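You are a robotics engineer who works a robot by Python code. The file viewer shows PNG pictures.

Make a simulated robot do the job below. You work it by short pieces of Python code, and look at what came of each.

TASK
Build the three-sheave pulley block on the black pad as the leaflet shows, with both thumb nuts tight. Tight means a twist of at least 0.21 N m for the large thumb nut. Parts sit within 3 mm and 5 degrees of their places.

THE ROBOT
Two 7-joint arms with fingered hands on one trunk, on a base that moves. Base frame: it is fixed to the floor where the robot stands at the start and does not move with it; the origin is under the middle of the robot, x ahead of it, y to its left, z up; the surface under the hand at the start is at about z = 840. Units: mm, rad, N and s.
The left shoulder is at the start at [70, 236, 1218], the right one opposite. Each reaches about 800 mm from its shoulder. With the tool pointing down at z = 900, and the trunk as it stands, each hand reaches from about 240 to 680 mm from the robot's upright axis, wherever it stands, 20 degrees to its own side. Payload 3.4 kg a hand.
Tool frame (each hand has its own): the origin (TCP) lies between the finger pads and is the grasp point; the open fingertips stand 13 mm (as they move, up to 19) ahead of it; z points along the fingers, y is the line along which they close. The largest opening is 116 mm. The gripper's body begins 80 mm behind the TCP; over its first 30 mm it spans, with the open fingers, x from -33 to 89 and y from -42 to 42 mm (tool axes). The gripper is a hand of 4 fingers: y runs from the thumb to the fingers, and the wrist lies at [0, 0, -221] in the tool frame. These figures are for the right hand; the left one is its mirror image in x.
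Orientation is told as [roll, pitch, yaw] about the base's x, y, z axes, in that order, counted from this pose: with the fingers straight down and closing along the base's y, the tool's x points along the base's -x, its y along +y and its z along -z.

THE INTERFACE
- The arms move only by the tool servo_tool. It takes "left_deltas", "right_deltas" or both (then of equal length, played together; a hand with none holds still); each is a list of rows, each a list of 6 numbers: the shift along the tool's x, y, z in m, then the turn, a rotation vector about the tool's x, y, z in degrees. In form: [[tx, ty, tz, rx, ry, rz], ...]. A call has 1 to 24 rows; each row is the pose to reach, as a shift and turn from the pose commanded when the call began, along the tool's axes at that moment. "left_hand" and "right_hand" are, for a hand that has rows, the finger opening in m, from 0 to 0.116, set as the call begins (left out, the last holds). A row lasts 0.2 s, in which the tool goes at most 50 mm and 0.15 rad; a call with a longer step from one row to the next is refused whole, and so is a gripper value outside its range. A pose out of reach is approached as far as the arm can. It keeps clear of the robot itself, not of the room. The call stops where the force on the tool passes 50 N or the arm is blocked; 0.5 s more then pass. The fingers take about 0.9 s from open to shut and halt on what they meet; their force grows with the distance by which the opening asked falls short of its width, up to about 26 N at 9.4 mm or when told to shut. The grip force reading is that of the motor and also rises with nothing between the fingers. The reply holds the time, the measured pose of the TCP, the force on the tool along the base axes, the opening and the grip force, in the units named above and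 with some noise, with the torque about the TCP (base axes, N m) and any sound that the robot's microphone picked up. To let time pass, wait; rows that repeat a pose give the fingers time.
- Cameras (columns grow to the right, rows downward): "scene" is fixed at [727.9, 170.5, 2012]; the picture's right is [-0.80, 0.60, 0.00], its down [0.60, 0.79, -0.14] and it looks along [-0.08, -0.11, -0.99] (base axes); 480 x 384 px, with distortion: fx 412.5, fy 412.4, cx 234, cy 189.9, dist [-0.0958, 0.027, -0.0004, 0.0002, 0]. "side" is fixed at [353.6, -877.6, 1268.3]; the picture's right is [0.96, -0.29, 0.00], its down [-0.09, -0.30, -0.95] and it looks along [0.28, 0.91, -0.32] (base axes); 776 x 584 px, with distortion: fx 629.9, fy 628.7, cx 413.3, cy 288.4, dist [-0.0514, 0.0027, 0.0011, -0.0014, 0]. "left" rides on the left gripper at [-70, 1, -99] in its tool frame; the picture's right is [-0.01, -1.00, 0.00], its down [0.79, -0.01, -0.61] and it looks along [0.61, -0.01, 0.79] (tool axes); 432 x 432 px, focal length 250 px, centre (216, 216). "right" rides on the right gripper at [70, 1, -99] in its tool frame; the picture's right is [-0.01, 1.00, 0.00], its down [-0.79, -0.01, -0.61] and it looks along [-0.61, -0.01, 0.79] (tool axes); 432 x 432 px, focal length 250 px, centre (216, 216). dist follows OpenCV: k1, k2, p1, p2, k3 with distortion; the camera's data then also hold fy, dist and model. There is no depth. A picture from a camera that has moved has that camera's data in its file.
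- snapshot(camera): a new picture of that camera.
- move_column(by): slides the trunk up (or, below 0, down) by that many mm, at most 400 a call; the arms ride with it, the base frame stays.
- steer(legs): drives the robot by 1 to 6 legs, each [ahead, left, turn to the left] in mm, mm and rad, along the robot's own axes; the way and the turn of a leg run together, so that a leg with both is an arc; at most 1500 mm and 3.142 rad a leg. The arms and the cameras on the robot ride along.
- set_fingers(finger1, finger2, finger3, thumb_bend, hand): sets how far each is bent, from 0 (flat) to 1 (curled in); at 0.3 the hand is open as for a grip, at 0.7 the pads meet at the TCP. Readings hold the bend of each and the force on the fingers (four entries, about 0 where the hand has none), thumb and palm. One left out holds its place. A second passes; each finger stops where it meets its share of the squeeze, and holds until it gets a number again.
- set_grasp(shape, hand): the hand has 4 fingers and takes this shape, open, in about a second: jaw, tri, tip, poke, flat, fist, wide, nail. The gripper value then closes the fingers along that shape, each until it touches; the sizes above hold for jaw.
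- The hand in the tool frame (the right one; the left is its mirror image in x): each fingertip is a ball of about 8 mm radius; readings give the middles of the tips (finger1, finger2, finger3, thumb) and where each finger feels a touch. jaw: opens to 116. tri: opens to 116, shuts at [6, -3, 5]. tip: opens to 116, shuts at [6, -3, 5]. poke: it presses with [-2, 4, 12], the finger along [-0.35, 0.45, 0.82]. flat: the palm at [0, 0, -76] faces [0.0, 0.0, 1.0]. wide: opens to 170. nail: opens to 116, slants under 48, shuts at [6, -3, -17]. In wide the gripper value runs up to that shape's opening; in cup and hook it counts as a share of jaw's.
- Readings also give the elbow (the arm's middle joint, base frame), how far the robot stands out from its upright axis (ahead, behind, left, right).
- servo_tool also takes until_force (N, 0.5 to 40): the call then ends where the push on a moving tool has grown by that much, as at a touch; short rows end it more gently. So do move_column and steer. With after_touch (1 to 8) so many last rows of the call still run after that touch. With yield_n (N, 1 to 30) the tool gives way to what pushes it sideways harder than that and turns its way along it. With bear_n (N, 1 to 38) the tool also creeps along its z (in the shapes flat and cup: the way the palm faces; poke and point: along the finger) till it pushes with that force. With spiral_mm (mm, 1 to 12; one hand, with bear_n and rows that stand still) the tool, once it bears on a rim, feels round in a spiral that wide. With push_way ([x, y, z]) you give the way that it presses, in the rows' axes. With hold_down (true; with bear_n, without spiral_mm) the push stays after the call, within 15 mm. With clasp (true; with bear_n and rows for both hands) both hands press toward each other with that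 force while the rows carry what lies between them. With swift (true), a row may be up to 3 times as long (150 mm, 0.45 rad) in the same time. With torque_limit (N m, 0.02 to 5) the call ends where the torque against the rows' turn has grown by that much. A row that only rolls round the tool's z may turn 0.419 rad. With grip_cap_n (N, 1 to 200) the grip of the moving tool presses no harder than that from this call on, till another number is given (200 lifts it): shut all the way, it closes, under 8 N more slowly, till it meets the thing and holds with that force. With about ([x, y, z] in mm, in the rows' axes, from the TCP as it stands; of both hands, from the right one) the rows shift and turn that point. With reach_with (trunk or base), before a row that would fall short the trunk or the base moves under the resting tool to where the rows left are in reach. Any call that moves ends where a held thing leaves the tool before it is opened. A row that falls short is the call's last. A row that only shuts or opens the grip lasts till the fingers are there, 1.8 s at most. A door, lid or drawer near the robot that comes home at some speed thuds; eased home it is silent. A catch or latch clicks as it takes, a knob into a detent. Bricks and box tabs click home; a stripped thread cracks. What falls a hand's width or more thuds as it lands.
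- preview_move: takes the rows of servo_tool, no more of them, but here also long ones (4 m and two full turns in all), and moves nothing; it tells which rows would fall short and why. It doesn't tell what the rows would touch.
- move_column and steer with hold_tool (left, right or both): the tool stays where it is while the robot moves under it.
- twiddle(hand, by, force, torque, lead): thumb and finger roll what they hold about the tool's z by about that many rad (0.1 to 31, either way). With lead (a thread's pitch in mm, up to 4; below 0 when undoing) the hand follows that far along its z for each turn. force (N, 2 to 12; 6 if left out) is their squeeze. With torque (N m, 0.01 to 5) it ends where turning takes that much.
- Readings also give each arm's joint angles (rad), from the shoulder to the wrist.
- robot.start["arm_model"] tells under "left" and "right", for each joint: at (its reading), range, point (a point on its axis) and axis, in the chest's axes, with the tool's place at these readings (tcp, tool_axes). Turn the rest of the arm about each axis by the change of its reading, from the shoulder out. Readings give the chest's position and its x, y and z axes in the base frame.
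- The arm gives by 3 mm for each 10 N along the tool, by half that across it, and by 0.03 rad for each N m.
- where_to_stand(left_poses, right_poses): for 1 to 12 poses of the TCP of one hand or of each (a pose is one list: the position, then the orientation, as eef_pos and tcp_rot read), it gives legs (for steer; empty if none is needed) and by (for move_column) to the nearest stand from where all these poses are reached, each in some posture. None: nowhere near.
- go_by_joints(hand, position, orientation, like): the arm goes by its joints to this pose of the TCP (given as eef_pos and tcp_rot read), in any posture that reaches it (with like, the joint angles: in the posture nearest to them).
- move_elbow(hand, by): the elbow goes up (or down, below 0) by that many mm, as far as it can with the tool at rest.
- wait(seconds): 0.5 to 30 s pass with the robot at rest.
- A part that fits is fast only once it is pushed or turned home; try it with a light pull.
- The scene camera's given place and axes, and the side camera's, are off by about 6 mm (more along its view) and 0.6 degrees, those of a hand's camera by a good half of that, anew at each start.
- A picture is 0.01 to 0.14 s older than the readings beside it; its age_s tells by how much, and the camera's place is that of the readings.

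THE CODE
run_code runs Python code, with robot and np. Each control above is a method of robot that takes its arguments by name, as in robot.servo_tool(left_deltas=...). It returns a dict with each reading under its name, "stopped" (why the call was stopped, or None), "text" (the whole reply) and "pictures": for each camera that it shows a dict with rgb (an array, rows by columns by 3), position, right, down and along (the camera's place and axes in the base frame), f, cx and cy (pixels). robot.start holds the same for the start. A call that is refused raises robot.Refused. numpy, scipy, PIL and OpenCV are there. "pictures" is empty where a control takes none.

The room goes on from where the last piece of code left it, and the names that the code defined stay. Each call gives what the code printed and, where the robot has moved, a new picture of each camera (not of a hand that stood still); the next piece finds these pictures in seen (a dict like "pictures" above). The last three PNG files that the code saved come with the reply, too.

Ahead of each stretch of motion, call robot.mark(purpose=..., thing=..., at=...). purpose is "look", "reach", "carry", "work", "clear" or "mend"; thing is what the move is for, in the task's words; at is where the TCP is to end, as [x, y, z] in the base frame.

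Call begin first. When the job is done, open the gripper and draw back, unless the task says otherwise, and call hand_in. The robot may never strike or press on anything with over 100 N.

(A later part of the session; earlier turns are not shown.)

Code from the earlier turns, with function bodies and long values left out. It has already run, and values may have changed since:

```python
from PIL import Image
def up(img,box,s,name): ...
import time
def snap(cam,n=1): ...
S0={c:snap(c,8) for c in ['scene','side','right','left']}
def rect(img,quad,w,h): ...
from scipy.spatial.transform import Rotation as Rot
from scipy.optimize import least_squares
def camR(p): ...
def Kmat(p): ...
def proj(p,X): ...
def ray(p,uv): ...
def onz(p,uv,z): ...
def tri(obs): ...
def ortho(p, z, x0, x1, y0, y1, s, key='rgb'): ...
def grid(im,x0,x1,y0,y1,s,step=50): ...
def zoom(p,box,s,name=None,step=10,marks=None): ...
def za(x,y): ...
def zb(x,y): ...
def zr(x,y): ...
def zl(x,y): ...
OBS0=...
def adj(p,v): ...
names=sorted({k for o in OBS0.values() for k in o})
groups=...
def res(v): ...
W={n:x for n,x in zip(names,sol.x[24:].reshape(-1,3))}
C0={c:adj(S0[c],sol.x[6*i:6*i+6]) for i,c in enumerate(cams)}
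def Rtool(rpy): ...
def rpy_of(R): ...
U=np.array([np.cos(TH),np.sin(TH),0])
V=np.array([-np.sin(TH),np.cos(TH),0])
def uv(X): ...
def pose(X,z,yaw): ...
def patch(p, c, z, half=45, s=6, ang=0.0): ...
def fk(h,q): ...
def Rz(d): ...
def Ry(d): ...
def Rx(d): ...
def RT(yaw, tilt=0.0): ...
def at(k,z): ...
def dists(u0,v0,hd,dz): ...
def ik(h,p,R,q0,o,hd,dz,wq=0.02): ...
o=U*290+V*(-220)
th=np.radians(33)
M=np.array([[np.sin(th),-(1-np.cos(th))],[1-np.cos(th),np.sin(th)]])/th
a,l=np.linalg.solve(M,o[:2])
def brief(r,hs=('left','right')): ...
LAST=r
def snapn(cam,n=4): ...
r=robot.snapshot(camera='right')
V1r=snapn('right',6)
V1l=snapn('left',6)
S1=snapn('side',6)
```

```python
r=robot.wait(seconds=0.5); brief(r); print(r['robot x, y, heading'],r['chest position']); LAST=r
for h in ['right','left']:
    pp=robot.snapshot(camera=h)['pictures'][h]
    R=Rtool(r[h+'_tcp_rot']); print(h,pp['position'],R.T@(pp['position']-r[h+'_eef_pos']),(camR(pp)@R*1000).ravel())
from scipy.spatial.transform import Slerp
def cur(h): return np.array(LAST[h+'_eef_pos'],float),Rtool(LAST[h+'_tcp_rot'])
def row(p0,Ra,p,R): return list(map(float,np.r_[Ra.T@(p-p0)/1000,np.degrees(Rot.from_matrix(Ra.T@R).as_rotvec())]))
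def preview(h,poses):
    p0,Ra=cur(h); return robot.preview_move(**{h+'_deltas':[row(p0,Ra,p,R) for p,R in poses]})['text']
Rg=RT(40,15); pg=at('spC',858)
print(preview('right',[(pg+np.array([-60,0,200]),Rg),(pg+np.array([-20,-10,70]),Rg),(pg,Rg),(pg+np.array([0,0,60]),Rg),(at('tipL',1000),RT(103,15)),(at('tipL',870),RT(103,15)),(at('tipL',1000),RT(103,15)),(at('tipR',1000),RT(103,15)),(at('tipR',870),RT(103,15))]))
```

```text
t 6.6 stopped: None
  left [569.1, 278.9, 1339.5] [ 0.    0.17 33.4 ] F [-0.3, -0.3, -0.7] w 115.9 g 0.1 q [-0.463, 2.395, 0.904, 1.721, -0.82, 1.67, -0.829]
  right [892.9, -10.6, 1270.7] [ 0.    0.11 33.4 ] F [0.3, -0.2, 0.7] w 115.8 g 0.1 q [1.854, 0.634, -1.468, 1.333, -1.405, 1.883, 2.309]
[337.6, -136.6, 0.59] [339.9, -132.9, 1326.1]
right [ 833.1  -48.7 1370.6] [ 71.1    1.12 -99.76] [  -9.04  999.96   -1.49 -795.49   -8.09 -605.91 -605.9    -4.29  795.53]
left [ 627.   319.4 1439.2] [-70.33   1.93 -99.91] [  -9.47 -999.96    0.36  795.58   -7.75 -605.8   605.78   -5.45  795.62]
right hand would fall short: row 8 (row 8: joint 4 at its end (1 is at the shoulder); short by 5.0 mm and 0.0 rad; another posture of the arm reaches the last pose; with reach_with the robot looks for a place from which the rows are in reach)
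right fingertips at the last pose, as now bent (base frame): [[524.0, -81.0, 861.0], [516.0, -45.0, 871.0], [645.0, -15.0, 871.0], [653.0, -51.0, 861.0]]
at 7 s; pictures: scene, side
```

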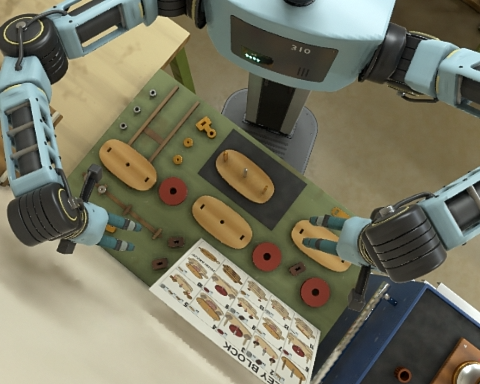

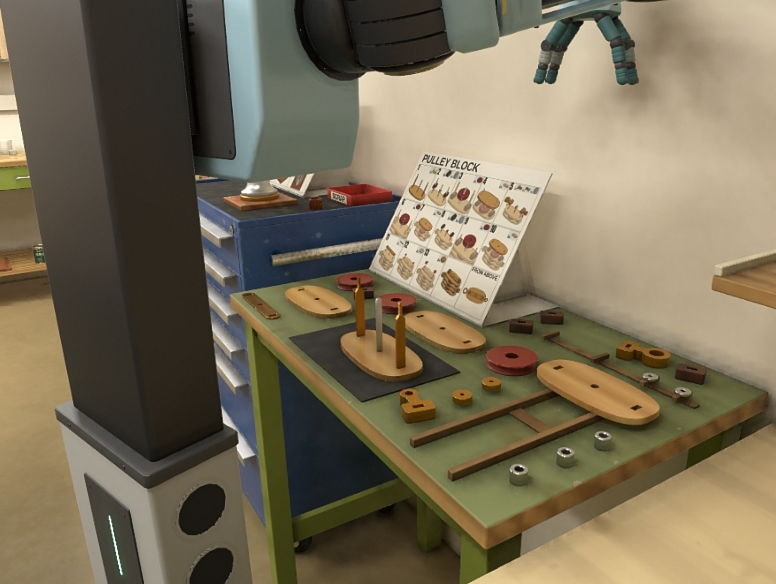

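```python
LOG=[]
def upd(r):
    global LAST
    if 'right_eef_pos' in r or 'left_eef_pos' in r:
        d=dict(LAST); d.update({k:v for k,v in r.items() if k!='pictures'}); LAST=d
    return r
def plan(p0,Ra,wps,vmax=45.,wmax=0.135,blend=40.,ease=True):
    Ps=[p0]+[np.array(w[0],float) for w in wps]; Rs=[Ra]+[w[1] for w in wps]
    L=[max(np.linalg.norm(Ps[i+1]-Ps[i])/vmax,Rot.from_matrix(Rs[i].T@Rs[i+1]).magnitude()/wmax,1e-3) for i in range(len(wps))]
    S=np.r_[0,np.cumsum(L)]; sl=Slerp(S,Rot.from_matrix(Rs)); Ps=np.array(Ps)
    def P(s): return np.array([np.interp(s,S,Ps[:,k]) for k in range(3)])
    def Pb(s):
        for i in range(1,len(S)-1):
            b=min(blend/vmax,L[i-1]/2,L[i]/2)
            if b>0 and abs(s-S[i])<b:
                t=(s-S[i]+b)/(2*b); return (1-t)**2*P(S[i]-b)+2*t*(1-t)*Ps[i]+t*t*P(S[i]+b)
        return P(s)
    T=S[-1]
    if ease and T>2.2:
        n=int(np.ceil(T+1.1)); w=np.ones(n); w[0]=.6; w[-1]=.3
        if T/w.sum()>1.0: n+=1; w=np.ones(n); w[0]=.6; w[-1]=.3
    else:
        n=max(1,int(np.ceil(T))); w=np.ones(n)
    ss=np.cumsum(w)/w.sum()*T; ss[-1]=T
    return [(Pb(s),sl(min(s,T)).as_matrix()) for s in ss]
def go(h,wps,hand=None,hold=0,vmax=45.,wmax=0.135,blend=40.,ease=True,show=True,frm=None,**kw):
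    p0,Ra=cur(h) if frm is None else frm
    path=plan(p0,Ra,wps,vmax,wmax,blend,ease); path+= [path[-1]]*hold
    while path:
        part,path=path[:24],path[24:]
        a={h+'_deltas':[row(p0,Ra,p,R) for p,R in part]}
        if hand is not None: a[h+'_hand']=hand/1000
        r=upd(robot.servo_tool(**a,**kw)); LOG.append((h,part[-1],r))
        if r['stopped']: break
        p0,Ra=part[-1]
    if show:
        brief(r,[h]); p,R=cur(h); print('  err',p-wps[-1][0],np.degrees(Rot.from_matrix(R@wps[-1][1].T).as_rotvec()))
    return r
def extra(r):
    import re
    for l in r['text'].split('\n'):
        if not re.match(r'(left_|right_|clock|trunk|robot x|stands out|chest)',l): print('  >',l)
Rg=RT(40,15); pg=at('spC',858)
r=go('right',[(pg+np.array([-50,-5,85]),Rg)],hand=64,hold=1); print(r['text'])
```

```text
t 9.7 stopped: None
  right [943.3, -201.6, 946.4] [  0.11 -15.13  40.16] F [0.7, 0.5, -0.3] w 63.8 g 0.0 q [1.276, 1.332, -1.761, 1.763, -1.864, 0.873, 1.997]
  err [-1.61  0.25  3.4 ] [ 0.17 -0.03  0.19]
clock: 9.7
left_eef_pos: [568.0, 278.1, 1339.2]
left_tcp_rot: [0.0, 0.003, 0.583]
left_ft_force: [-0.2, -0.4, -0.2]
left_ft_torque: [-0.02, 0.01, 0.0]
left_width: 115.9
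left_grip_force: 0.0
left_shape: jaw
left_bend: [0.3, 0.3, 0.3, 0.3]
left_finger forces: [0.0, 0.0, 0.0, 0.0, 0.0, 0.0]
left_fingertips: [[-18.6, 65.5, 5.8], [18.6, 65.7, 5.1], [18.5, -65.9, 4.8], [-20.0, -66.1, 4.7]]
left_joint angles: [-0.466, 2.395, 0.902, 1.723, -0.822, 1.665, -0.829]
left_elbow: [265.8, 303.2, 1511.4]
right_eef_pos: [943.3, -201.6, 946.4]
right_tcp_rot: [0.002, -0.264, 0.701]
right_ft_force: [0.7, 0.5, -0.3]
right_ft_torque: [-0.01, 0.03, 0.01]
right_width: 63.8
right_grip_force: 0.0
right_shape: tip
right_bend: [0.48, 0.48, 0.48, 0.48]
right_finger forces: [0.0, 0.0, 0.0, 0.0, 0.0, 0.0]
right_fingertips: [[18.9, 39.7, 4.0], [-18.7, 39.5, 4.7], [-19.1, -39.8, 5.0], [18.7, -39.8, 4.6]]
right_joint angles: [1.276, 1.332, -1.761, 1.763, -1.864, 0.873, 1.997]
right_elbow: [741.1, -463.1, 1295.0]
right joints allow a turn about the tool's z of: [0.873, -4.887]
trunk travel left (down, up): [-833.0, 107.0]
robot x, y, heading: [337.5, -136.6, 0.59]
stands out: [518.0, 263.0, 482.0, 559.0]
chest position: [338.1, -134.0, 1328.6]
chest axes: [[0.8352, 0.55, -0.0022], [-0.55, 0.8352, 0.0006], [0.0022, 0.0007, 1.0]]
at 10 s; pictures: scene, right, side
```

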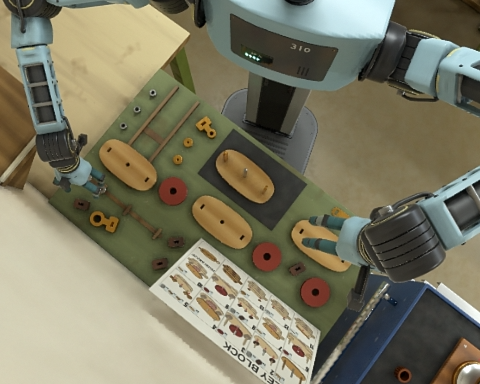

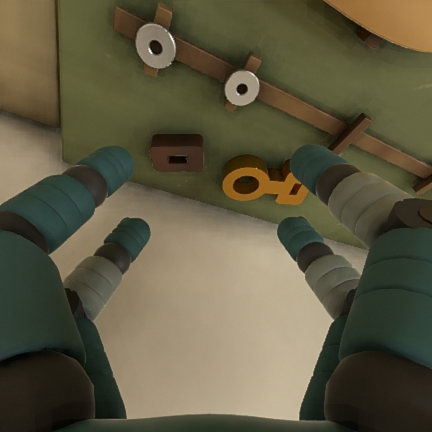

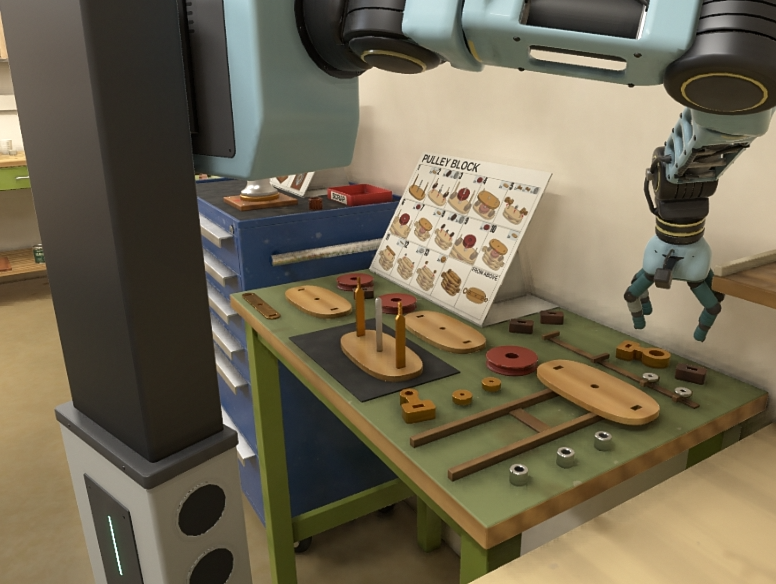

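```python
MOUNT0={'right':(np.array([70.,1.4,-99.2]),np.array([[-9.3,999.96,-.8],[-795.0,-8.0,-606.6],[-606.6,-5.1,795.0]])/1000),
        'left':(np.array([-70.2,1.5,-99.4]),np.array([[-8.5,-999.96,-.8],[794.7,-6.2,-607.0],[607.0,-5.8,794.7]])/1000)}
MOUNT={h:(m[0].copy(),camR(dict(right=m[1][0],down=m[1][1],along=m[1][2]))) for h,m in MOUNT0.items()}
MOUNT0={h:(m[0].copy(),m[1].copy()) for h,m in MOUNT.items()}
VIEWS=[]
def setcam(p,mount=None):
    t,M=(mount or MOUNT)[p['cam']]; p['position']=p['tp']+p['tR']@t; p['right'],p['down'],p['along']=M@p['tR'].T; return p
def view(h,n=4,tag=''):
    p=snapn(h,n); p['given']=(p['position'].copy(),camR(p)); p['tp'],p['tR']=cur(h); p['tag']=tag; p['obs']={}; p['id']=len(VIEWS)
    p['tips']=np.array(LAST[h+'_fingertips'])
    setcam(p); VIEWS.append(p); return p
def fixed(c,n=4):
    p=snapn(c,n); q=dict(C0[c]); q['rgb']=p['rgb']; q['f32']=p['f32']; return q
v=view('right',6,'hover spC'); print(v['given'][0]-v['position'],np.degrees(Rot.from_matrix(v['given'][1]@camR(v).T).as_rotvec()))
s=fixed('side')
p,R=cur('right')
mk=[proj(s,p+R@np.array([19,y,z]))[0] for y in range(-70,71,10) for z in range(-100,21,10)]
zoom(s,(600,220,750,390),7,'a.png',10,mk)
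zoom(v,(60,0,380,280),4.5,'b.png',20,np.vstack([proj(v,[W[k] for k in names if W[k][2]>800]),proj(v,v['tp']+v['tips']@v['tR'].T)]))
```

```text
[-0.   -0.94 -2.5 ] [-0.07  0.17 -0.03]
at 10 s; pictures: a.png, b.png
```

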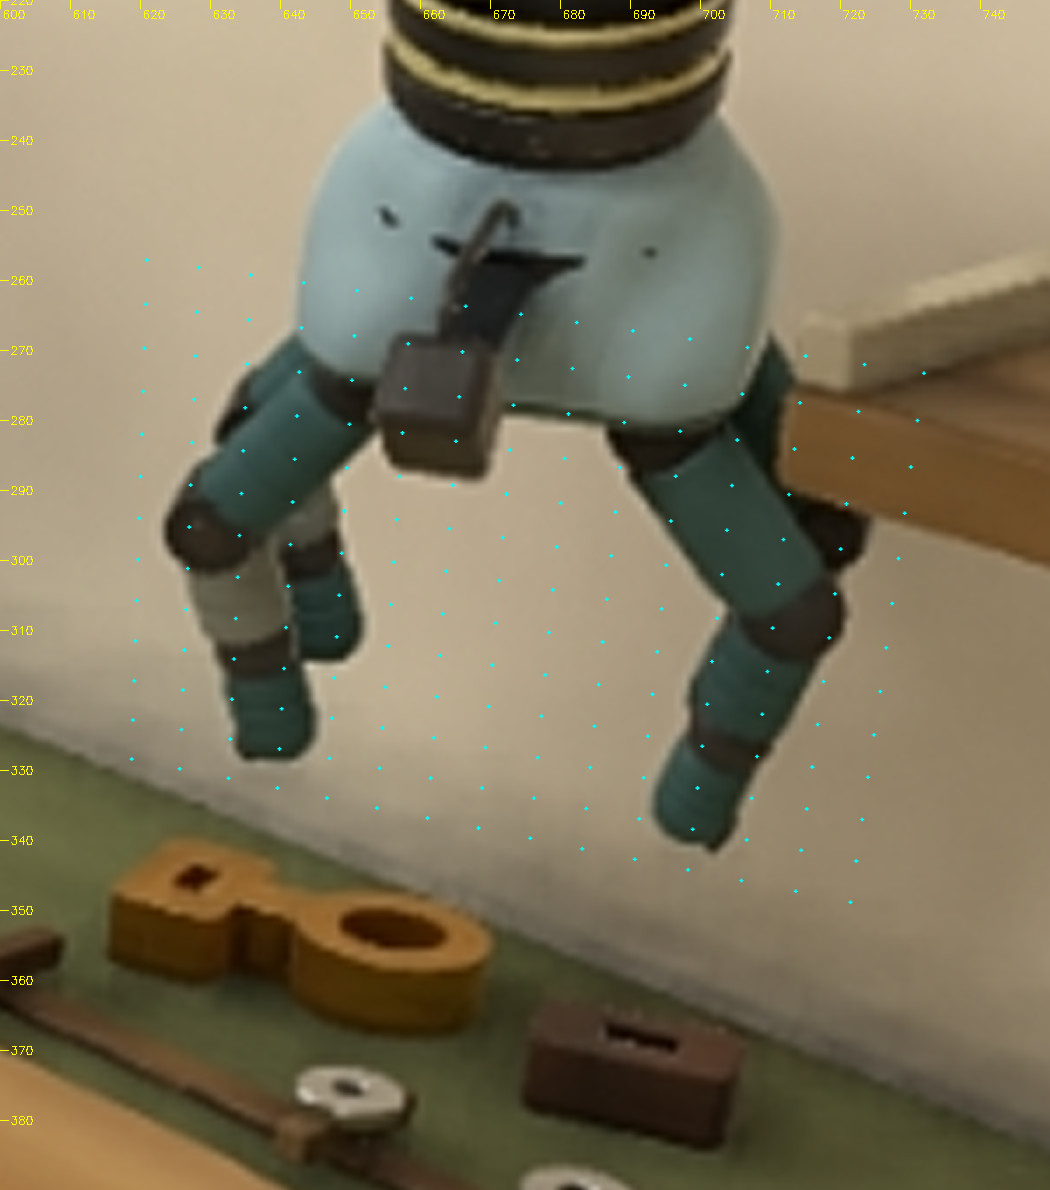

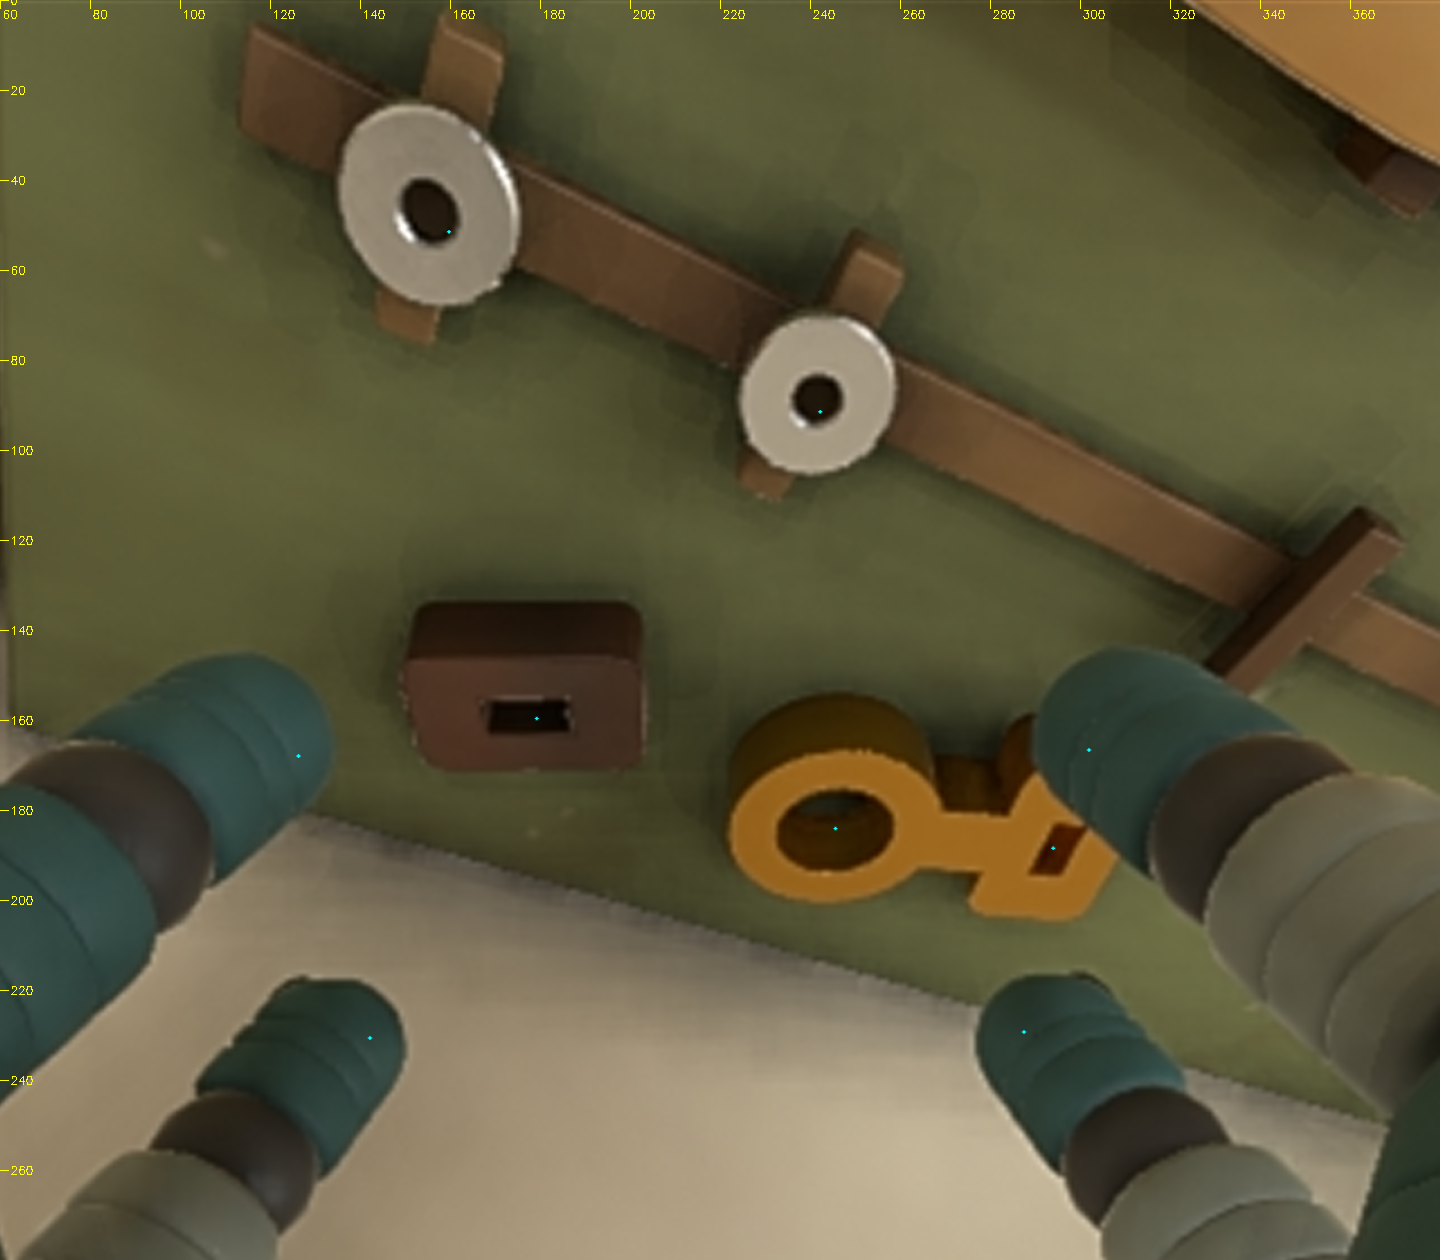

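```python
from scipy.ndimage import map_coordinates, gaussian_filter
def circ(r,n=48):
    a=np.arange(n)*2*np.pi/n; return np.c_[r*np.cos(a),r*np.sin(a),np.zeros(n)]
def rrect(L,Wd,r=0.5,step=1.0):
    # long side along x; counter-clockwise
    pts=[]; cs=[(L/2-r,Wd/2-r),(-L/2+r,Wd/2-r),(-L/2+r,-Wd/2+r),(L/2-r,-Wd/2+r)]
    for i,c in enumerate(cs):
        for a in np.linspace(i*np.pi/2,(i+1)*np.pi/2,8): pts.append((c[0]+r*np.cos(a),c[1]+r*np.sin(a)))
    pts=np.array(pts+[pts[0]]); s=np.r_[0,np.cumsum(np.linalg.norm(np.diff(pts,axis=0),axis=1))]
    t=np.linspace(0,s[-1],int(s[-1]/step),endpoint=False)
    return np.c_[np.interp(t,s,pts[:,0]),np.interp(t,s,pts[:,1]),np.zeros(len(t))]
def normals(q,closed=True):
    t=(np.roll(q,-1,0)-np.roll(q,1,0)) if closed else np.gradient(q,axis=0)
    t/=np.linalg.norm(t,axis=1)[:,None]+1e-9; return np.c_[t[:,1],-t[:,0]]
def edge(p,q,nr,rng=3.,sig=None):
    if 'sm' not in p: p['sm']=gaussian_filter(p['f32'],(.5,.5,0))
    ts=np.arange(-rng-.5,rng+.51,.25); S=q[:,None,:]+nr[:,None,:]*ts[None,:,None]
    prof=np.stack([map_coordinates(p['sm'][...,c],[S[...,1],S[...,0]],order=1,mode='nearest') for c in range(3)],-1)
    g=np.linalg.norm(prof[:,4:]-prof[:,:-4],axis=2); tm=ts[2:-2]
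    gw=g*np.exp(-.5*(tm/(sig or rng))**2); k=np.argmax(gw,1); off=np.zeros(len(q))
    for i in range(len(q)):
        lo,hi=max(0,k[i]-4),min(len(tm),k[i]+5); w=np.maximum(g[i,lo:hi]-.6*g[i,k[i]],0)+1e-9; off[i]=(w*tm[lo:hi]).sum()/w.sum()
    H,Wd=p['sm'].shape[:2]; ok=(q[:,0]>3)&(q[:,0]<Wd-4)&(q[:,1]>3)&(q[:,1]<H-4)&(k>0)&(k<len(tm)-1)
    return off,g[np.arange(len(q)),k]*ok
def fitshift(p,c,cont,uv0=None,rng=3.,mask=None):
    q0=proj(p,c+cont); c0=proj(p,c)[0]; sh=np.zeros(2) if uv0 is None else np.array(uv0)-c0; sc=0.
    for it,rg in enumerate([rng,max(1.5,rng*.6),1.5,1.5]):
        q=c0+sh+(q0-c0)*(1+sc); nr=normals(q); off,g=edge(p,q,nr,rg)
        w=np.minimum(g/ (np.median(g)+1e-6),1.2)*(1 if mask is None else mask)
        A=np.c_[nr,((q0-c0)*nr).sum(1)]; x=np.zeros(3)
        for j in range(5):
            ww=w/np.sqrt(1+((off-A@x)/.5)**2) if j else w
            x=np.linalg.lstsq(A*ww[:,None],off*ww,rcond=None)[0]
        sh+=x[:2]; sc+=x[2]
    return c0+sh,1+sc,np.sqrt(np.average((off-A@x)**2,weights=ww**2+1e-12)),c0+sh+(q0-c0)*(1+sc)
def slot(a): return rrect(15.5,6.3,.4,.8)@Rz(a).T
CONT={k:circ(5.3,32) for k in ['pR_c','pM_c','pL_c','st_c','b1','b2','b3']}
CONT.update({k:circ(10.2) for k in ['shR','shM','shL']}); CONT.update({k:circ(2.5,20) for k in ['n1','n2']}); CONT.update({k:circ(12) for k in ['w1','w2']})
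CONT.update(E_r=circ(11.5),e_r=circ(6))
HEAD={'spA':-32,'spB':-22,'spC':-50,'spD':-6,'E_s':32,'e_s':2,'pR_l':14.8,'pR_r':14.8,'pM_l':15.2,'pM_r':15.2,'pL_l':18,'pL_r':18,'st_l':15,'st_r':15}
CONT.update({k:slot(a) for k,a in HEAD.items()})
def mkview(p,h,rd,tag):
    p['cam']=h; p['given']=(np.array(p['position']),camR(p)); p['tp']=np.array(rd[h+'_eef_pos'],float); p['tR']=Rtool(rd[h+'_tcp_rot']); p['tag']=tag; p['obs']={}; p['id']=len(VIEWS); p['tips']=np.array(rd[h+'_fingertips']); setcam(p); VIEWS.append(p); return p
mkview(S0['right'],'right',robot.start,'start'); mkview(S0['left'],'left',robot.start,'start')
rd=dict(right_eef_pos=[890.3,-12.2,1270.8],right_tcp_rot=[0,0,.583],left_eef_pos=[567.9,279.0,1339.8],left_tcp_rot=[0,.001,.583],right_fingertips=robot.start['right_fingertips'],left_fingertips=robot.start['left_fingertips'])
mkview(V1r,'right',rd,'stand'); mkview(V1l,'left',rd,'stand')
S0['right']['obs']=dict(OBS0['right']); S0['left']['obs']=dict(OBS0['left'])
f=lambda x,y:(30+x/4,y/4)
V1r['obs']=dict(w1=f(307,74),spC=f(247,250),E_r=f(400,307),E_s=f(504,310),spA=f(928,266),spB=f(866,440),pM_l=f(1372,46),shM=f(1557,130))
f=lambda x,y:(100+x/4.5,y/4.5)
V1l['obs']=dict(spD=f(507,137),shM=f(724,153),pM_l=f(905,232),pM_c=f(1042,294),pM_r=f(1175,350),pL_l=f(253,315),pL_c=f(405,363),pL_r=f(552,408),st_l=f(123,492),st_c=f(264,540),st_r=f(399,583),shR=f(1371,387),n2=f(1326,580),n1=f(1260,686),pad_fl=f(724,345),pad_fr=f(1200,538),pad_nl=f(592,673),pad_nr=f(1011,812),axle=f(987,682),tipL=f(865,641),b1=f(1441,858))
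f=lambda x,y:(60+x/4.5,y/4.5)
v['obs']=dict(w2=f(429,209),w1=f(818,396),spC=f(528,716),E_r=f(835,829),E_s=f(1057,849))
def refine(p,obs,rng=1.5,verbose=False):
    mk=[]
    for k in obs:
        if k in CONT:
            c,sc,e,q=fitshift(p,W[k],CONT[k],obs[k],rng); d=c-np.array(obs[k])
            if np.linalg.norm(d)<(0.7 if rng<2 else 99) and .7<sc<1.4: obs[k]=c; mk+=list(q)
            if verbose: print(k,d,round(sc,3),round(e,2))
    return mk
FIX={c:dict(S0[c],obs=dict(OBS0[c])) for c in ['scene','side']}
for c in FIX: refine(dict(C0[c],f32=S0[c]['f32']),FIX[c]['obs'])
for p in VIEWS[1:]: refine(p,p['obs'])
mk=refine(v,v['obs'],2,True)
def ba(sig=.25,verbose=True):
    global W,MOUNT,C0
    vs=[p for p in VIEWS if len(p['obs'])>=1]
    cnt={}
    for p in vs+list(FIX.values()):
        for k in p['obs']: cnt[k]=cnt.get(k,0)+1
    ns=[k for k in cnt if cnt[k]>=2 and k in W]; ix={k:i for i,k in enumerate(ns)}; nv=len(vs); o=24+6*nv
    def mounts(x): return {h:(MOUNT0[h][0]+x[12+6*i:15+6*i]@MOUNT0[h][1],Rot.from_rotvec(x[15+6*i:18+6*i]).as_matrix()@MOUNT0[h][1]) for i,h in enumerate(['right','left'])}
    def res(x,split=False):
        X=x[o:].reshape(-1,3); out=[]; m=mounts(x)
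        for i,c in enumerate(FIX):
            a=x[6*i:6*i+6]; q=adj(FIX[c],a); ks=[k for k in FIX[c]['obs'] if k in ix]
            out.append(((proj(q,X[[ix[k] for k in ks]])-np.array([FIX[c]['obs'][k] for k in ks]))/sig).ravel())
            out.append(np.r_[(camR(FIX[c])@a[:3])/[5,5,14],a[3:]/.008])
        for i in range(2): out.append(np.r_[x[12+6*i:15+6*i]/[3,3,8],x[15+6*i:18+6*i]/.005])
        for j,p in enumerate(vs):
            a=x[24+6*j:30+6*j]; q=adj(setcam({k:p[k] for k in ['cam','tp','tR','f','cx','cy']},m),a); ks=[k for k in p['obs'] if k in ix]
            if ks: out.append(((proj(q,X[[ix[k] for k in ks]])-np.array([p['obs'][k] for k in ks]))/p.get('sig',sig)).ravel())
            out.append(np.r_[a[:3]/p.get('sp',.5),a[3:]/.0012])
        for g in groups:
            z=np.array([X[ix[k],2] for k in g if k in ix]); out.append((z-z.mean())/0.1)
        for fn in EXTRA: out.append(fn(m,lambda k:X[ix[k]]))
        return out if split else np.concatenate(out)
    x0=np.r_[np.zeros(o),np.array([W[k] for k in ns]).ravel()]
    s=least_squares(res,x0,x_scale='jac',loss='soft_l1',f_scale=1.5,max_nfev=30); x=s.x
    MOUNT=mounts(x)
    for k in ns: W[k]=x[o:].reshape(-1,3)[ix[k]]
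    for i,c in enumerate(FIX): C0[c]=adj(FIX[c],x[6*i:6*i+6])
    for p in VIEWS: setcam(p)
    cov=np.linalg.pinv(s.jac.T@s.jac); sd=np.sqrt(np.diag(cov))
    if verbose:
        print('rms',np.sqrt(np.mean(s.fun**2)))
        for i,c in enumerate(['scene','side','right','left']): print(c,x[6*i:6*i+3],np.degrees(x[6*i+3:6*i+6]),'sd',sd[6*i:6*i+3],np.degrees(sd[6*i+3:6*i+6]))
        for j,p in enumerate(vs): print(p['id'],p['cam'],p['tag'],x[24+6*j:27+6*j],np.degrees(x[27+6*j:30+6*j]))
    return s
EXTRA=[]
for p in VIEWS: p['sp']=1.0
t=time.time(); sol=ba(); print(time.time()-t)
for n in names: print(n,W[n])
zoom(v,(60,0,380,280),4.5,'a.png',20,mk)
```

```text
w2 [0.09 0.46] 0.958 0.2
w1 [-0.12  0.59] 0.95 0.21
spC [-2.76  0.17] 1.204 0.17
E_r [-0.12  0.61] 1.04 0.12
E_s [-0.03  0.22] 1.036 0.27
rms 0.4971522853546649
scene [-7.97  0.81  0.37] [-0.18 -0.03  0.02] sd [2.98 3.47 3.98] [0.17 0.13 0.14]
side [0.14 6.34 2.53] [-0.01  0.41 -0.44] sd [3.16 4.15 2.84] [0.05 0.05 0.14]
right [ 2.64 -0.4   7.76] [ 0.14 -0.12  0.08] sd [2.38 2.09 2.68] [0.1  0.13 0.13]
left [ 2.29  0.1  -1.22] [0.05 0.04 0.03] sd [1.81 2.11 2.61] [0.14 0.13 0.14]
0 right hover spC [-0.07 -0.16 -0.86] [-0.    0.01  0.01]
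1 right start [ 0.54  0.48 -0.42] [ 0.01 -0.01  0.  ]
2 left start [-0.07 -0.42  0.52] [-0.01  0.01  0.01]
3 right stand [-0.04 -0.18  1.3 ] [-0.01 -0.01 -0.01]
4 left stand [-0.03  0.19 -0.5 ] [ 0.02  0.   -0.01]
7.629287004470825
E_r [ 979.59 -131.96  860.71]
E_s [954.89 -93.39 860.68]
axle [572.85  22.45 945.12]
b1 [ 638.39 -340.63  859.9 ]
b2 [ 704.8  -327.08  859.9 ]
b3 [ 765.59 -310.69  859.9 ]
e_r [ 574.12 -134.65  860.68]
e_s [ 575.43 -172.51  860.68]
estop [127.05 120.37 216.42]
lamp [ 134.67 -122.41  240.36]
n1 [ 643.91 -155.26  857.61]
n2 [ 697.77 -132.1   857.61]
pL_c [518.78 310.13 853.35]
pL_l [497.54 377.72 853.35]
pL_r [541.2  243.11 853.35]
pM_c [702.7   87.36 853.36]
pM_l [684.63 155.52 853.35]
pM_r [721.4   18.86 853.35]
pR_c [ 820.66 -205.15  865.35]
pR_l [ 802.55 -136.6   865.34]
pR_r [ 838.96 -273.76  865.35]
pad_fl [607.09 191.23 845.98]
pad_fr [675.94 -68.14 845.97]
pad_nl [444.21 148.07 845.98]
pad_nr [ 513.08 -111.59  846.01]
shL [614.65 398.18 859.49]
shM [661.85 239.5  859.49]
shR [761.71 -66.07 859.5 ]
spA [839.06  55.51 860.67]
spB [910.58  76.2  860.69]
spC [ 994.87 -195.43  860.66]
spD [615.31 317.63 860.7 ]
st_c [409.19 329.45 849.65]
st_l [391.07 397.86 849.65]
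st_r [427.8  261.34 849.64]
tab_nl [354.38 426.87 844.48]
tipL [557.43  90.49 961.19]
tipR [587.87 -46.83 961.21]
w1 [ 921.72 -193.38  858.93]
w2 [ 935.91 -246.26  858.91]
at 10 s; pictures: a.png
```

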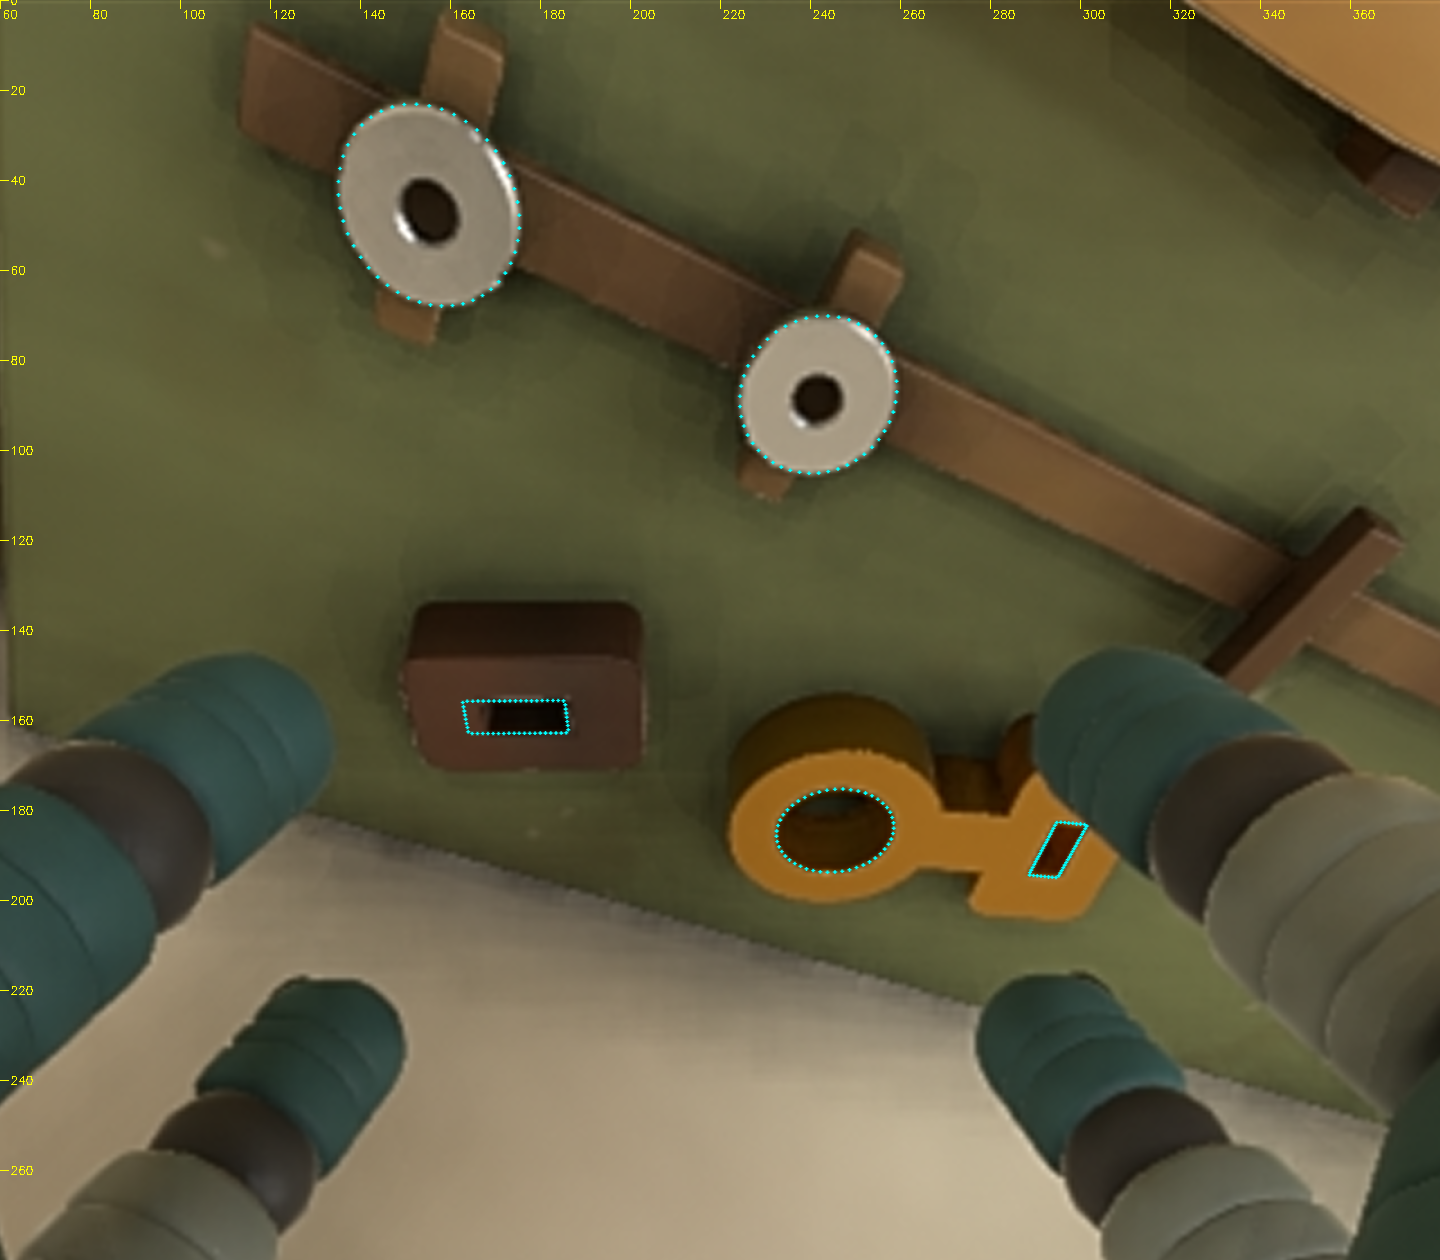

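```python
v['obs']['spC']=(60+528/4.5,716.5/4.5)
def tipsil(p,guess,R=8.):
    # silhouette points of the four tip balls, given rough image centres
    t,M=MOUNT[p['cam']]; out=[]
    for tip,(c,rad,dirn) in zip(p['tips'],guess):
        a=np.radians(dirn+np.linspace(-70,70,21)); nr=np.c_[np.cos(a),np.sin(a)]; q=np.array(c)+rad*nr
        off,g=edge(p,q,nr,4.); q=(q+nr*off[:,None])[g>8]; out.append((tip,q))
    return out
def tipguess(p,mount):
    t,M=mount; out=[]
    for tip in p['tips']:
        c=M@(tip-t); u=216+250.5*c[:2]/c[2]; c2=M@(tip+np.array([0,np.sign(tip[1])*(66-abs(tip[1]))*.15,-10])-t); u2=216+250.5*c2[:2]/c2[2]
        out.append((u,250.5*8.3/c[2],np.degrees(np.arctan2(*(u-u2)[::-1]))))
    return out
def mshift(h,d): return (MOUNT0[h][0]+np.array(d)@MOUNT0[h][1],MOUNT0[h][1])
SIL=[]; ims=[]
for p,d in [(v,(2,0,11)),(V1r,(2,0,11)),(V1l,(1,0,0))]:
    s_=tipsil(p,tipguess(p,mshift(p['cam'],d))); SIL.append((p['cam'],s_)); ims.append(zoom(p,(0,130,432,270),3.6,None,20,np.vstack([q for _,q in s_])))
Image.fromarray(np.vstack(ims)).save('a.png')
def silres(m,h,R=8.,dz=0.):
    t,M=m[h]; out=[]
    for hh,s_ in SIL:
        if hh!=h: continue
        for tip,q in s_:
            d=np.c_[(q-216)/250.5,np.ones(len(q))]; d/=np.linalg.norm(d,axis=1)[:,None]; c=M@(tip+np.array([0,0,dz])-t)
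            out.append(np.linalg.norm(np.cross(d,c),axis=1)-R)
    return np.concatenate(out)
for h in ['right','left']:
    s=least_squares(lambda x:silres({h:mshift(h,x[:3])},h,x[3]),[0,0,5,8],loss='soft_l1',f_scale=.3); print(h,s.x,np.std(s.fun))
    s=least_squares(lambda x:silres({h:mshift(h,x[:3])},h,8),[0,0,5],loss='soft_l1',f_scale=.3); print(h,s.x,np.std(s.fun))
```

```text
right [ 0.87 -0.13 10.59  7.64] 0.5235487458979717
right [ 0.86 -0.48 11.43] 0.5384331462378691
left [  1.37 -31.21 153.43  76.93] 0.22364291899659858
left [ 1.42 -0.95  2.92] 0.9142887691549842
at 10 s; pictures: a.png
```

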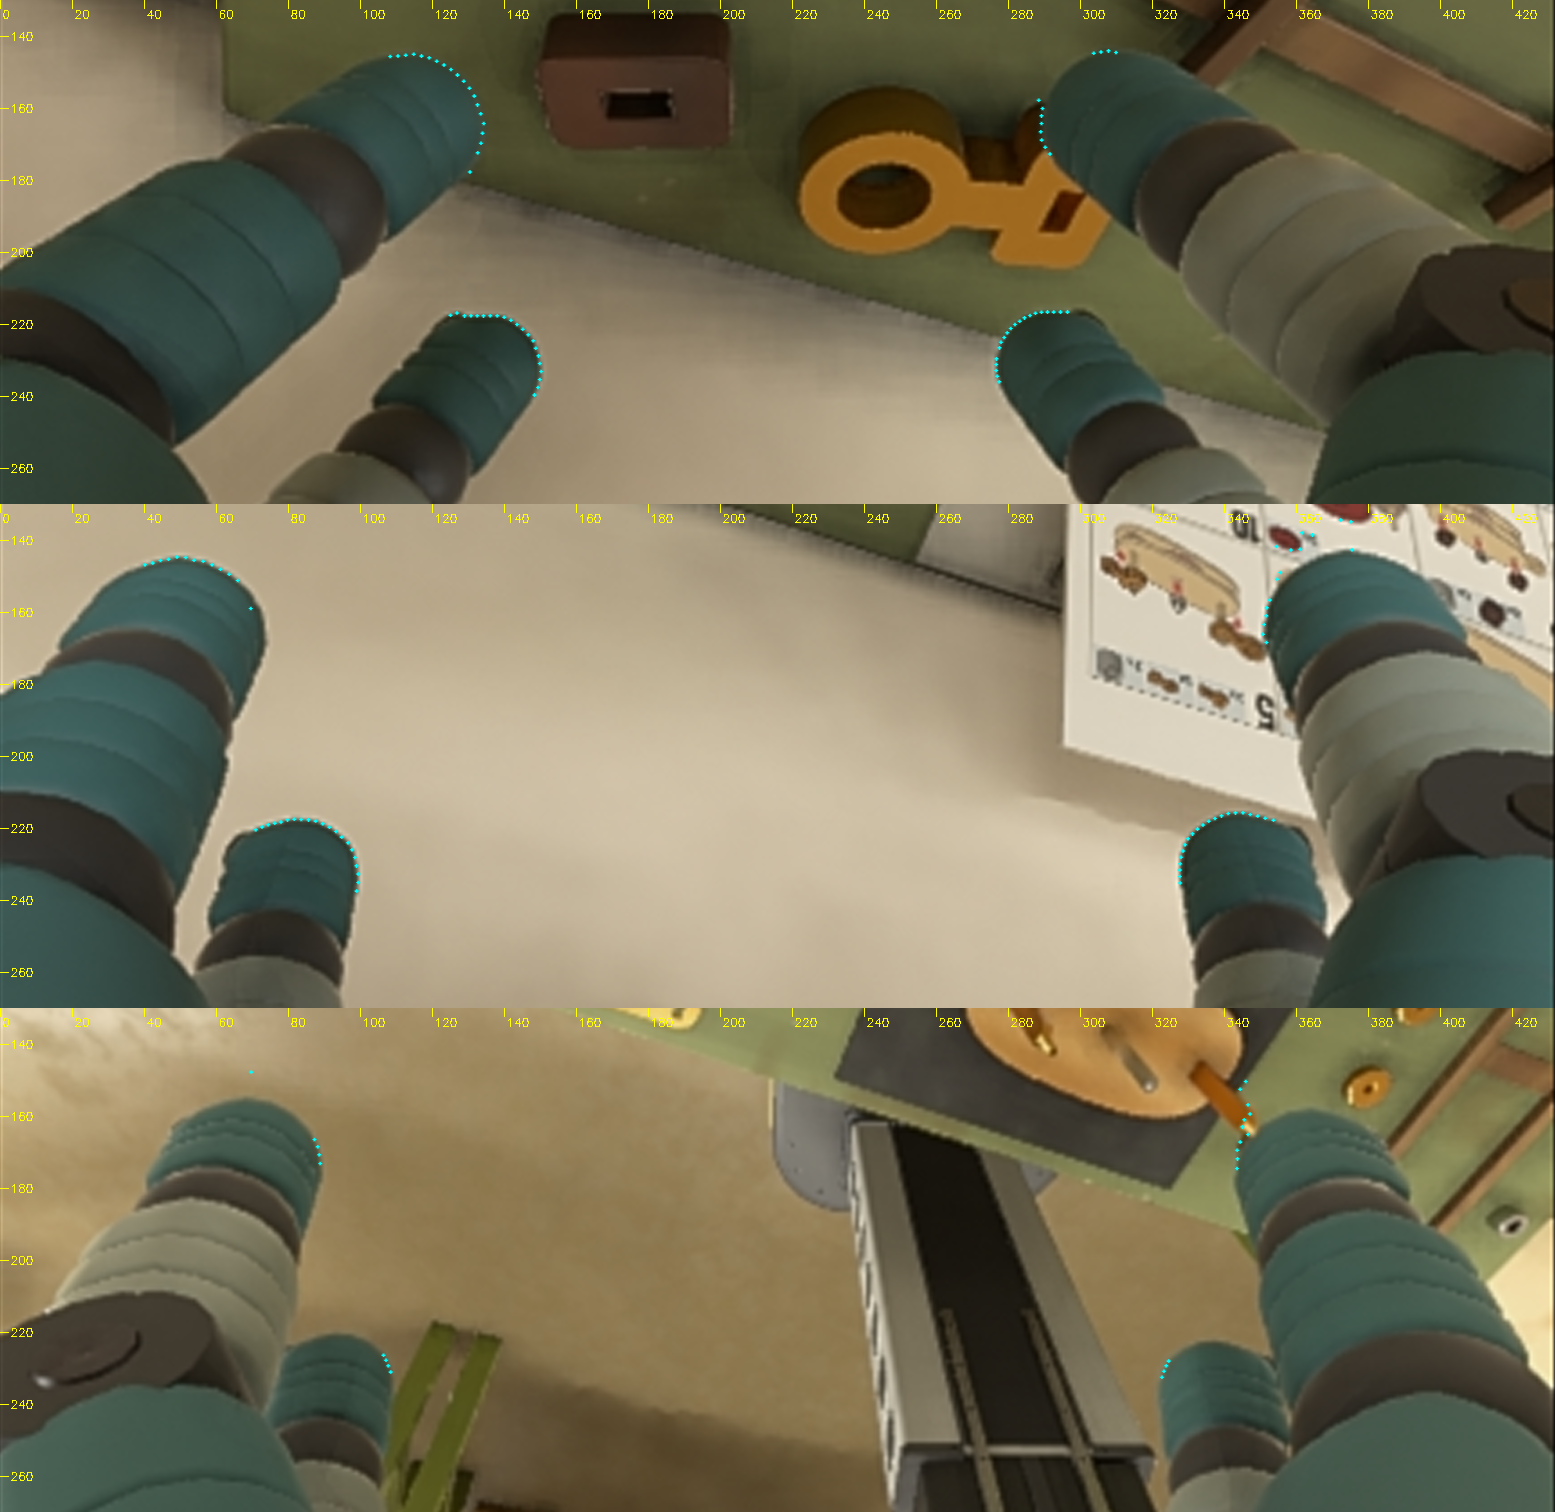

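```python
def nomtips(p,w):
    p['tips']=np.array([[19*np.sign(t[0]),np.sign(t[1])*(w/2+8),4.8] for t in p['tips']])
nomtips(v,63.7); nomtips(V1r,115.9); nomtips(V1l,115.9)
SIL=[]; ims=[]
for p,d in [(v,(.9,-.4,11)),(V1r,(.9,-.4,11)),(V1l,(1,-3,3))]:
    s_=tipsil(p,tipguess(p,mshift(p['cam'],d)))
    if p is V1r: s_=[s for s in s_ if not (s[0][0]>0 and s[0][1]>0)]
    if p is V1l: s_=[(t,q[(q[:,0]>352)|(q[:,1]>168)|(q[:,0]<200)]) for t,q in s_]
    SIL.append((p['cam'],s_)); ims.append(zoom(p,(0,130,432,270),3.6,None,20,np.vstack([q for _,q in s_])))
for h in ['right','left']:
    s=least_squares(lambda x:silres({h:mshift(h,x[:3])},h,8),[0,0,5],loss='soft_l1',f_scale=.3); print(h,s.x,np.std(s.fun),len(s.fun))
EXTRA=[lambda m,X:silres(m,'right')/3.,lambda m,X:silres(m,'left')/2.]
sol=ba()
for n in ['spC','spD','pad_nr','axle','tipL','tipR','w1','b1','pL_c']: print(n,W[n])
Image.fromarray(np.vstack(ims)).save('a.png')
def draw(p,conts,box,s,name):
    return zoom(p,box,s,name,20,np.vstack([proj(p,c) for c in conts]))
def fitpose(ps,c,head,conts,free=(0,1,3),rng=3.,scale=False):
    # rigid fit of contours (part frame) seen in views ps; x=[dx,dy,dz,dyaw,rx,ry,scale]
    x=np.zeros(7); free=list(free)+([6] if scale else [])
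    def pts(x,ct): return c+x[:3]+(ct*[1+x[6],1+x[6],1])@(Rz(head+x[3])@Rx(x[4])@Ry(x[5])).T
    for rg in [rng,max(1.5,.6*rng),1.5,1.5]:
        T=[]
        for p in ps:
            for ct in conts:
                ct,mask=ct if isinstance(ct,tuple) else (ct,None)
                q=proj(p,pts(x,ct)); nr=normals(q); off,g=edge(p,q,nr,rg); w=np.minimum(g/12,1)*(g>3)*(1 if mask is None else mask)
                T.append((p,ct,q+nr*off[:,None],nr,w))
        def f(y):
            z=x.copy(); z[free]=y; return np.concatenate([((proj(p,pts(z,ct))-e)*nr).sum(1)*w for p,ct,e,nr,w in T])
        s=least_squares(f,x[free],loss='cauchy',f_scale=.4); x[free]=s.x
    return c+x[:3],head+x[3],x,[pts(x,ct[0] if isinstance(ct,tuple) else ct) for ct in conts],np.median(np.abs(s.fun[s.fun!=0]))
for L,Wd in [(41,25),(42,26),(40,25)]:
    c,hd,x,cs,e=fitpose([v],W['spC'],-50,[rrect(L,Wd,4)],scale=True); print(L,Wd,c,hd,x[6]*100,e)
c,hd,x,cs,e=fitpose([v],W['spC'],-50,[rrect(41,25,4),rrect(15.5,6.5,.4)])
draw(v,cs+[cs[0]-[0,0,17.5]],(135,120,225,185),12,'b.png')
```

```text
right [ 0.79 -0.83 10.96] 0.33650328859937084 147
left [ 0.79 -3.56  1.59] 0.33250860992736725 72
rms 0.39032987872141367
scene [-6.44  2.73 -1.38] [-0.25 -0.04  0.07] sd [2.38 3.1  1.75] [0.15 0.12 0.1 ]
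side [ 1.71  3.74 -0.96] [-0.01  0.4  -0.39] sd [1.85 2.17 1.27] [0.05 0.05 0.11]
right [ 0.53 -1.23 10.92] [ 0.14 -0.18  0.09] sd [0.48 0.4  0.86] [0.1  0.12 0.1 ]
left [ 0.74 -3.62  1.22] [ 0.05 -0.07  0.01] sd [0.52 0.42 0.77] [0.12 0.11 0.11]
0 right hover spC [-0.61 -0.88 -1.38] [-0.02  0.01 -0.02]
1 right start [ 0.6   1.36 -0.56] [ 0.02 -0.01  0.03]
2 left start [-0.31 -0.61  0.79] [-0.02  0.02  0.01]
3 right stand [0.19 0.41 1.02] [ 0.01 -0.01  0.01]
4 left stand [ 0.3  -0.18 -0.02] [ 0.01 -0.01  0.  ]
spC [ 997.1  -194.93  856.27]
spD [616.55 318.38 856.31]
pad_nr [ 514.43 -112.05  841.46]
axle [574.26  22.61 940.79]
tipL [558.75  90.92 956.92]
tipR [589.42 -47.   956.95]
w1 [ 924.32 -193.81  854.48]
b1 [ 640.26 -341.69  855.52]
pL_c [519.84 310.77 848.86]
41 25 [ 998.91 -193.69  856.27] -49.204248795713674 2.6949413805304596 0.2749382824347158
42 26 [ 998.92 -193.62  856.27] -49.302762711498644 -0.5562364361958229 0.22255153716956738
40 25 [ 998.95 -193.62  856.27] -49.27677159802178 4.061036882020601 0.17742657628578493
at 10 s; pictures: a.png, b.png
```

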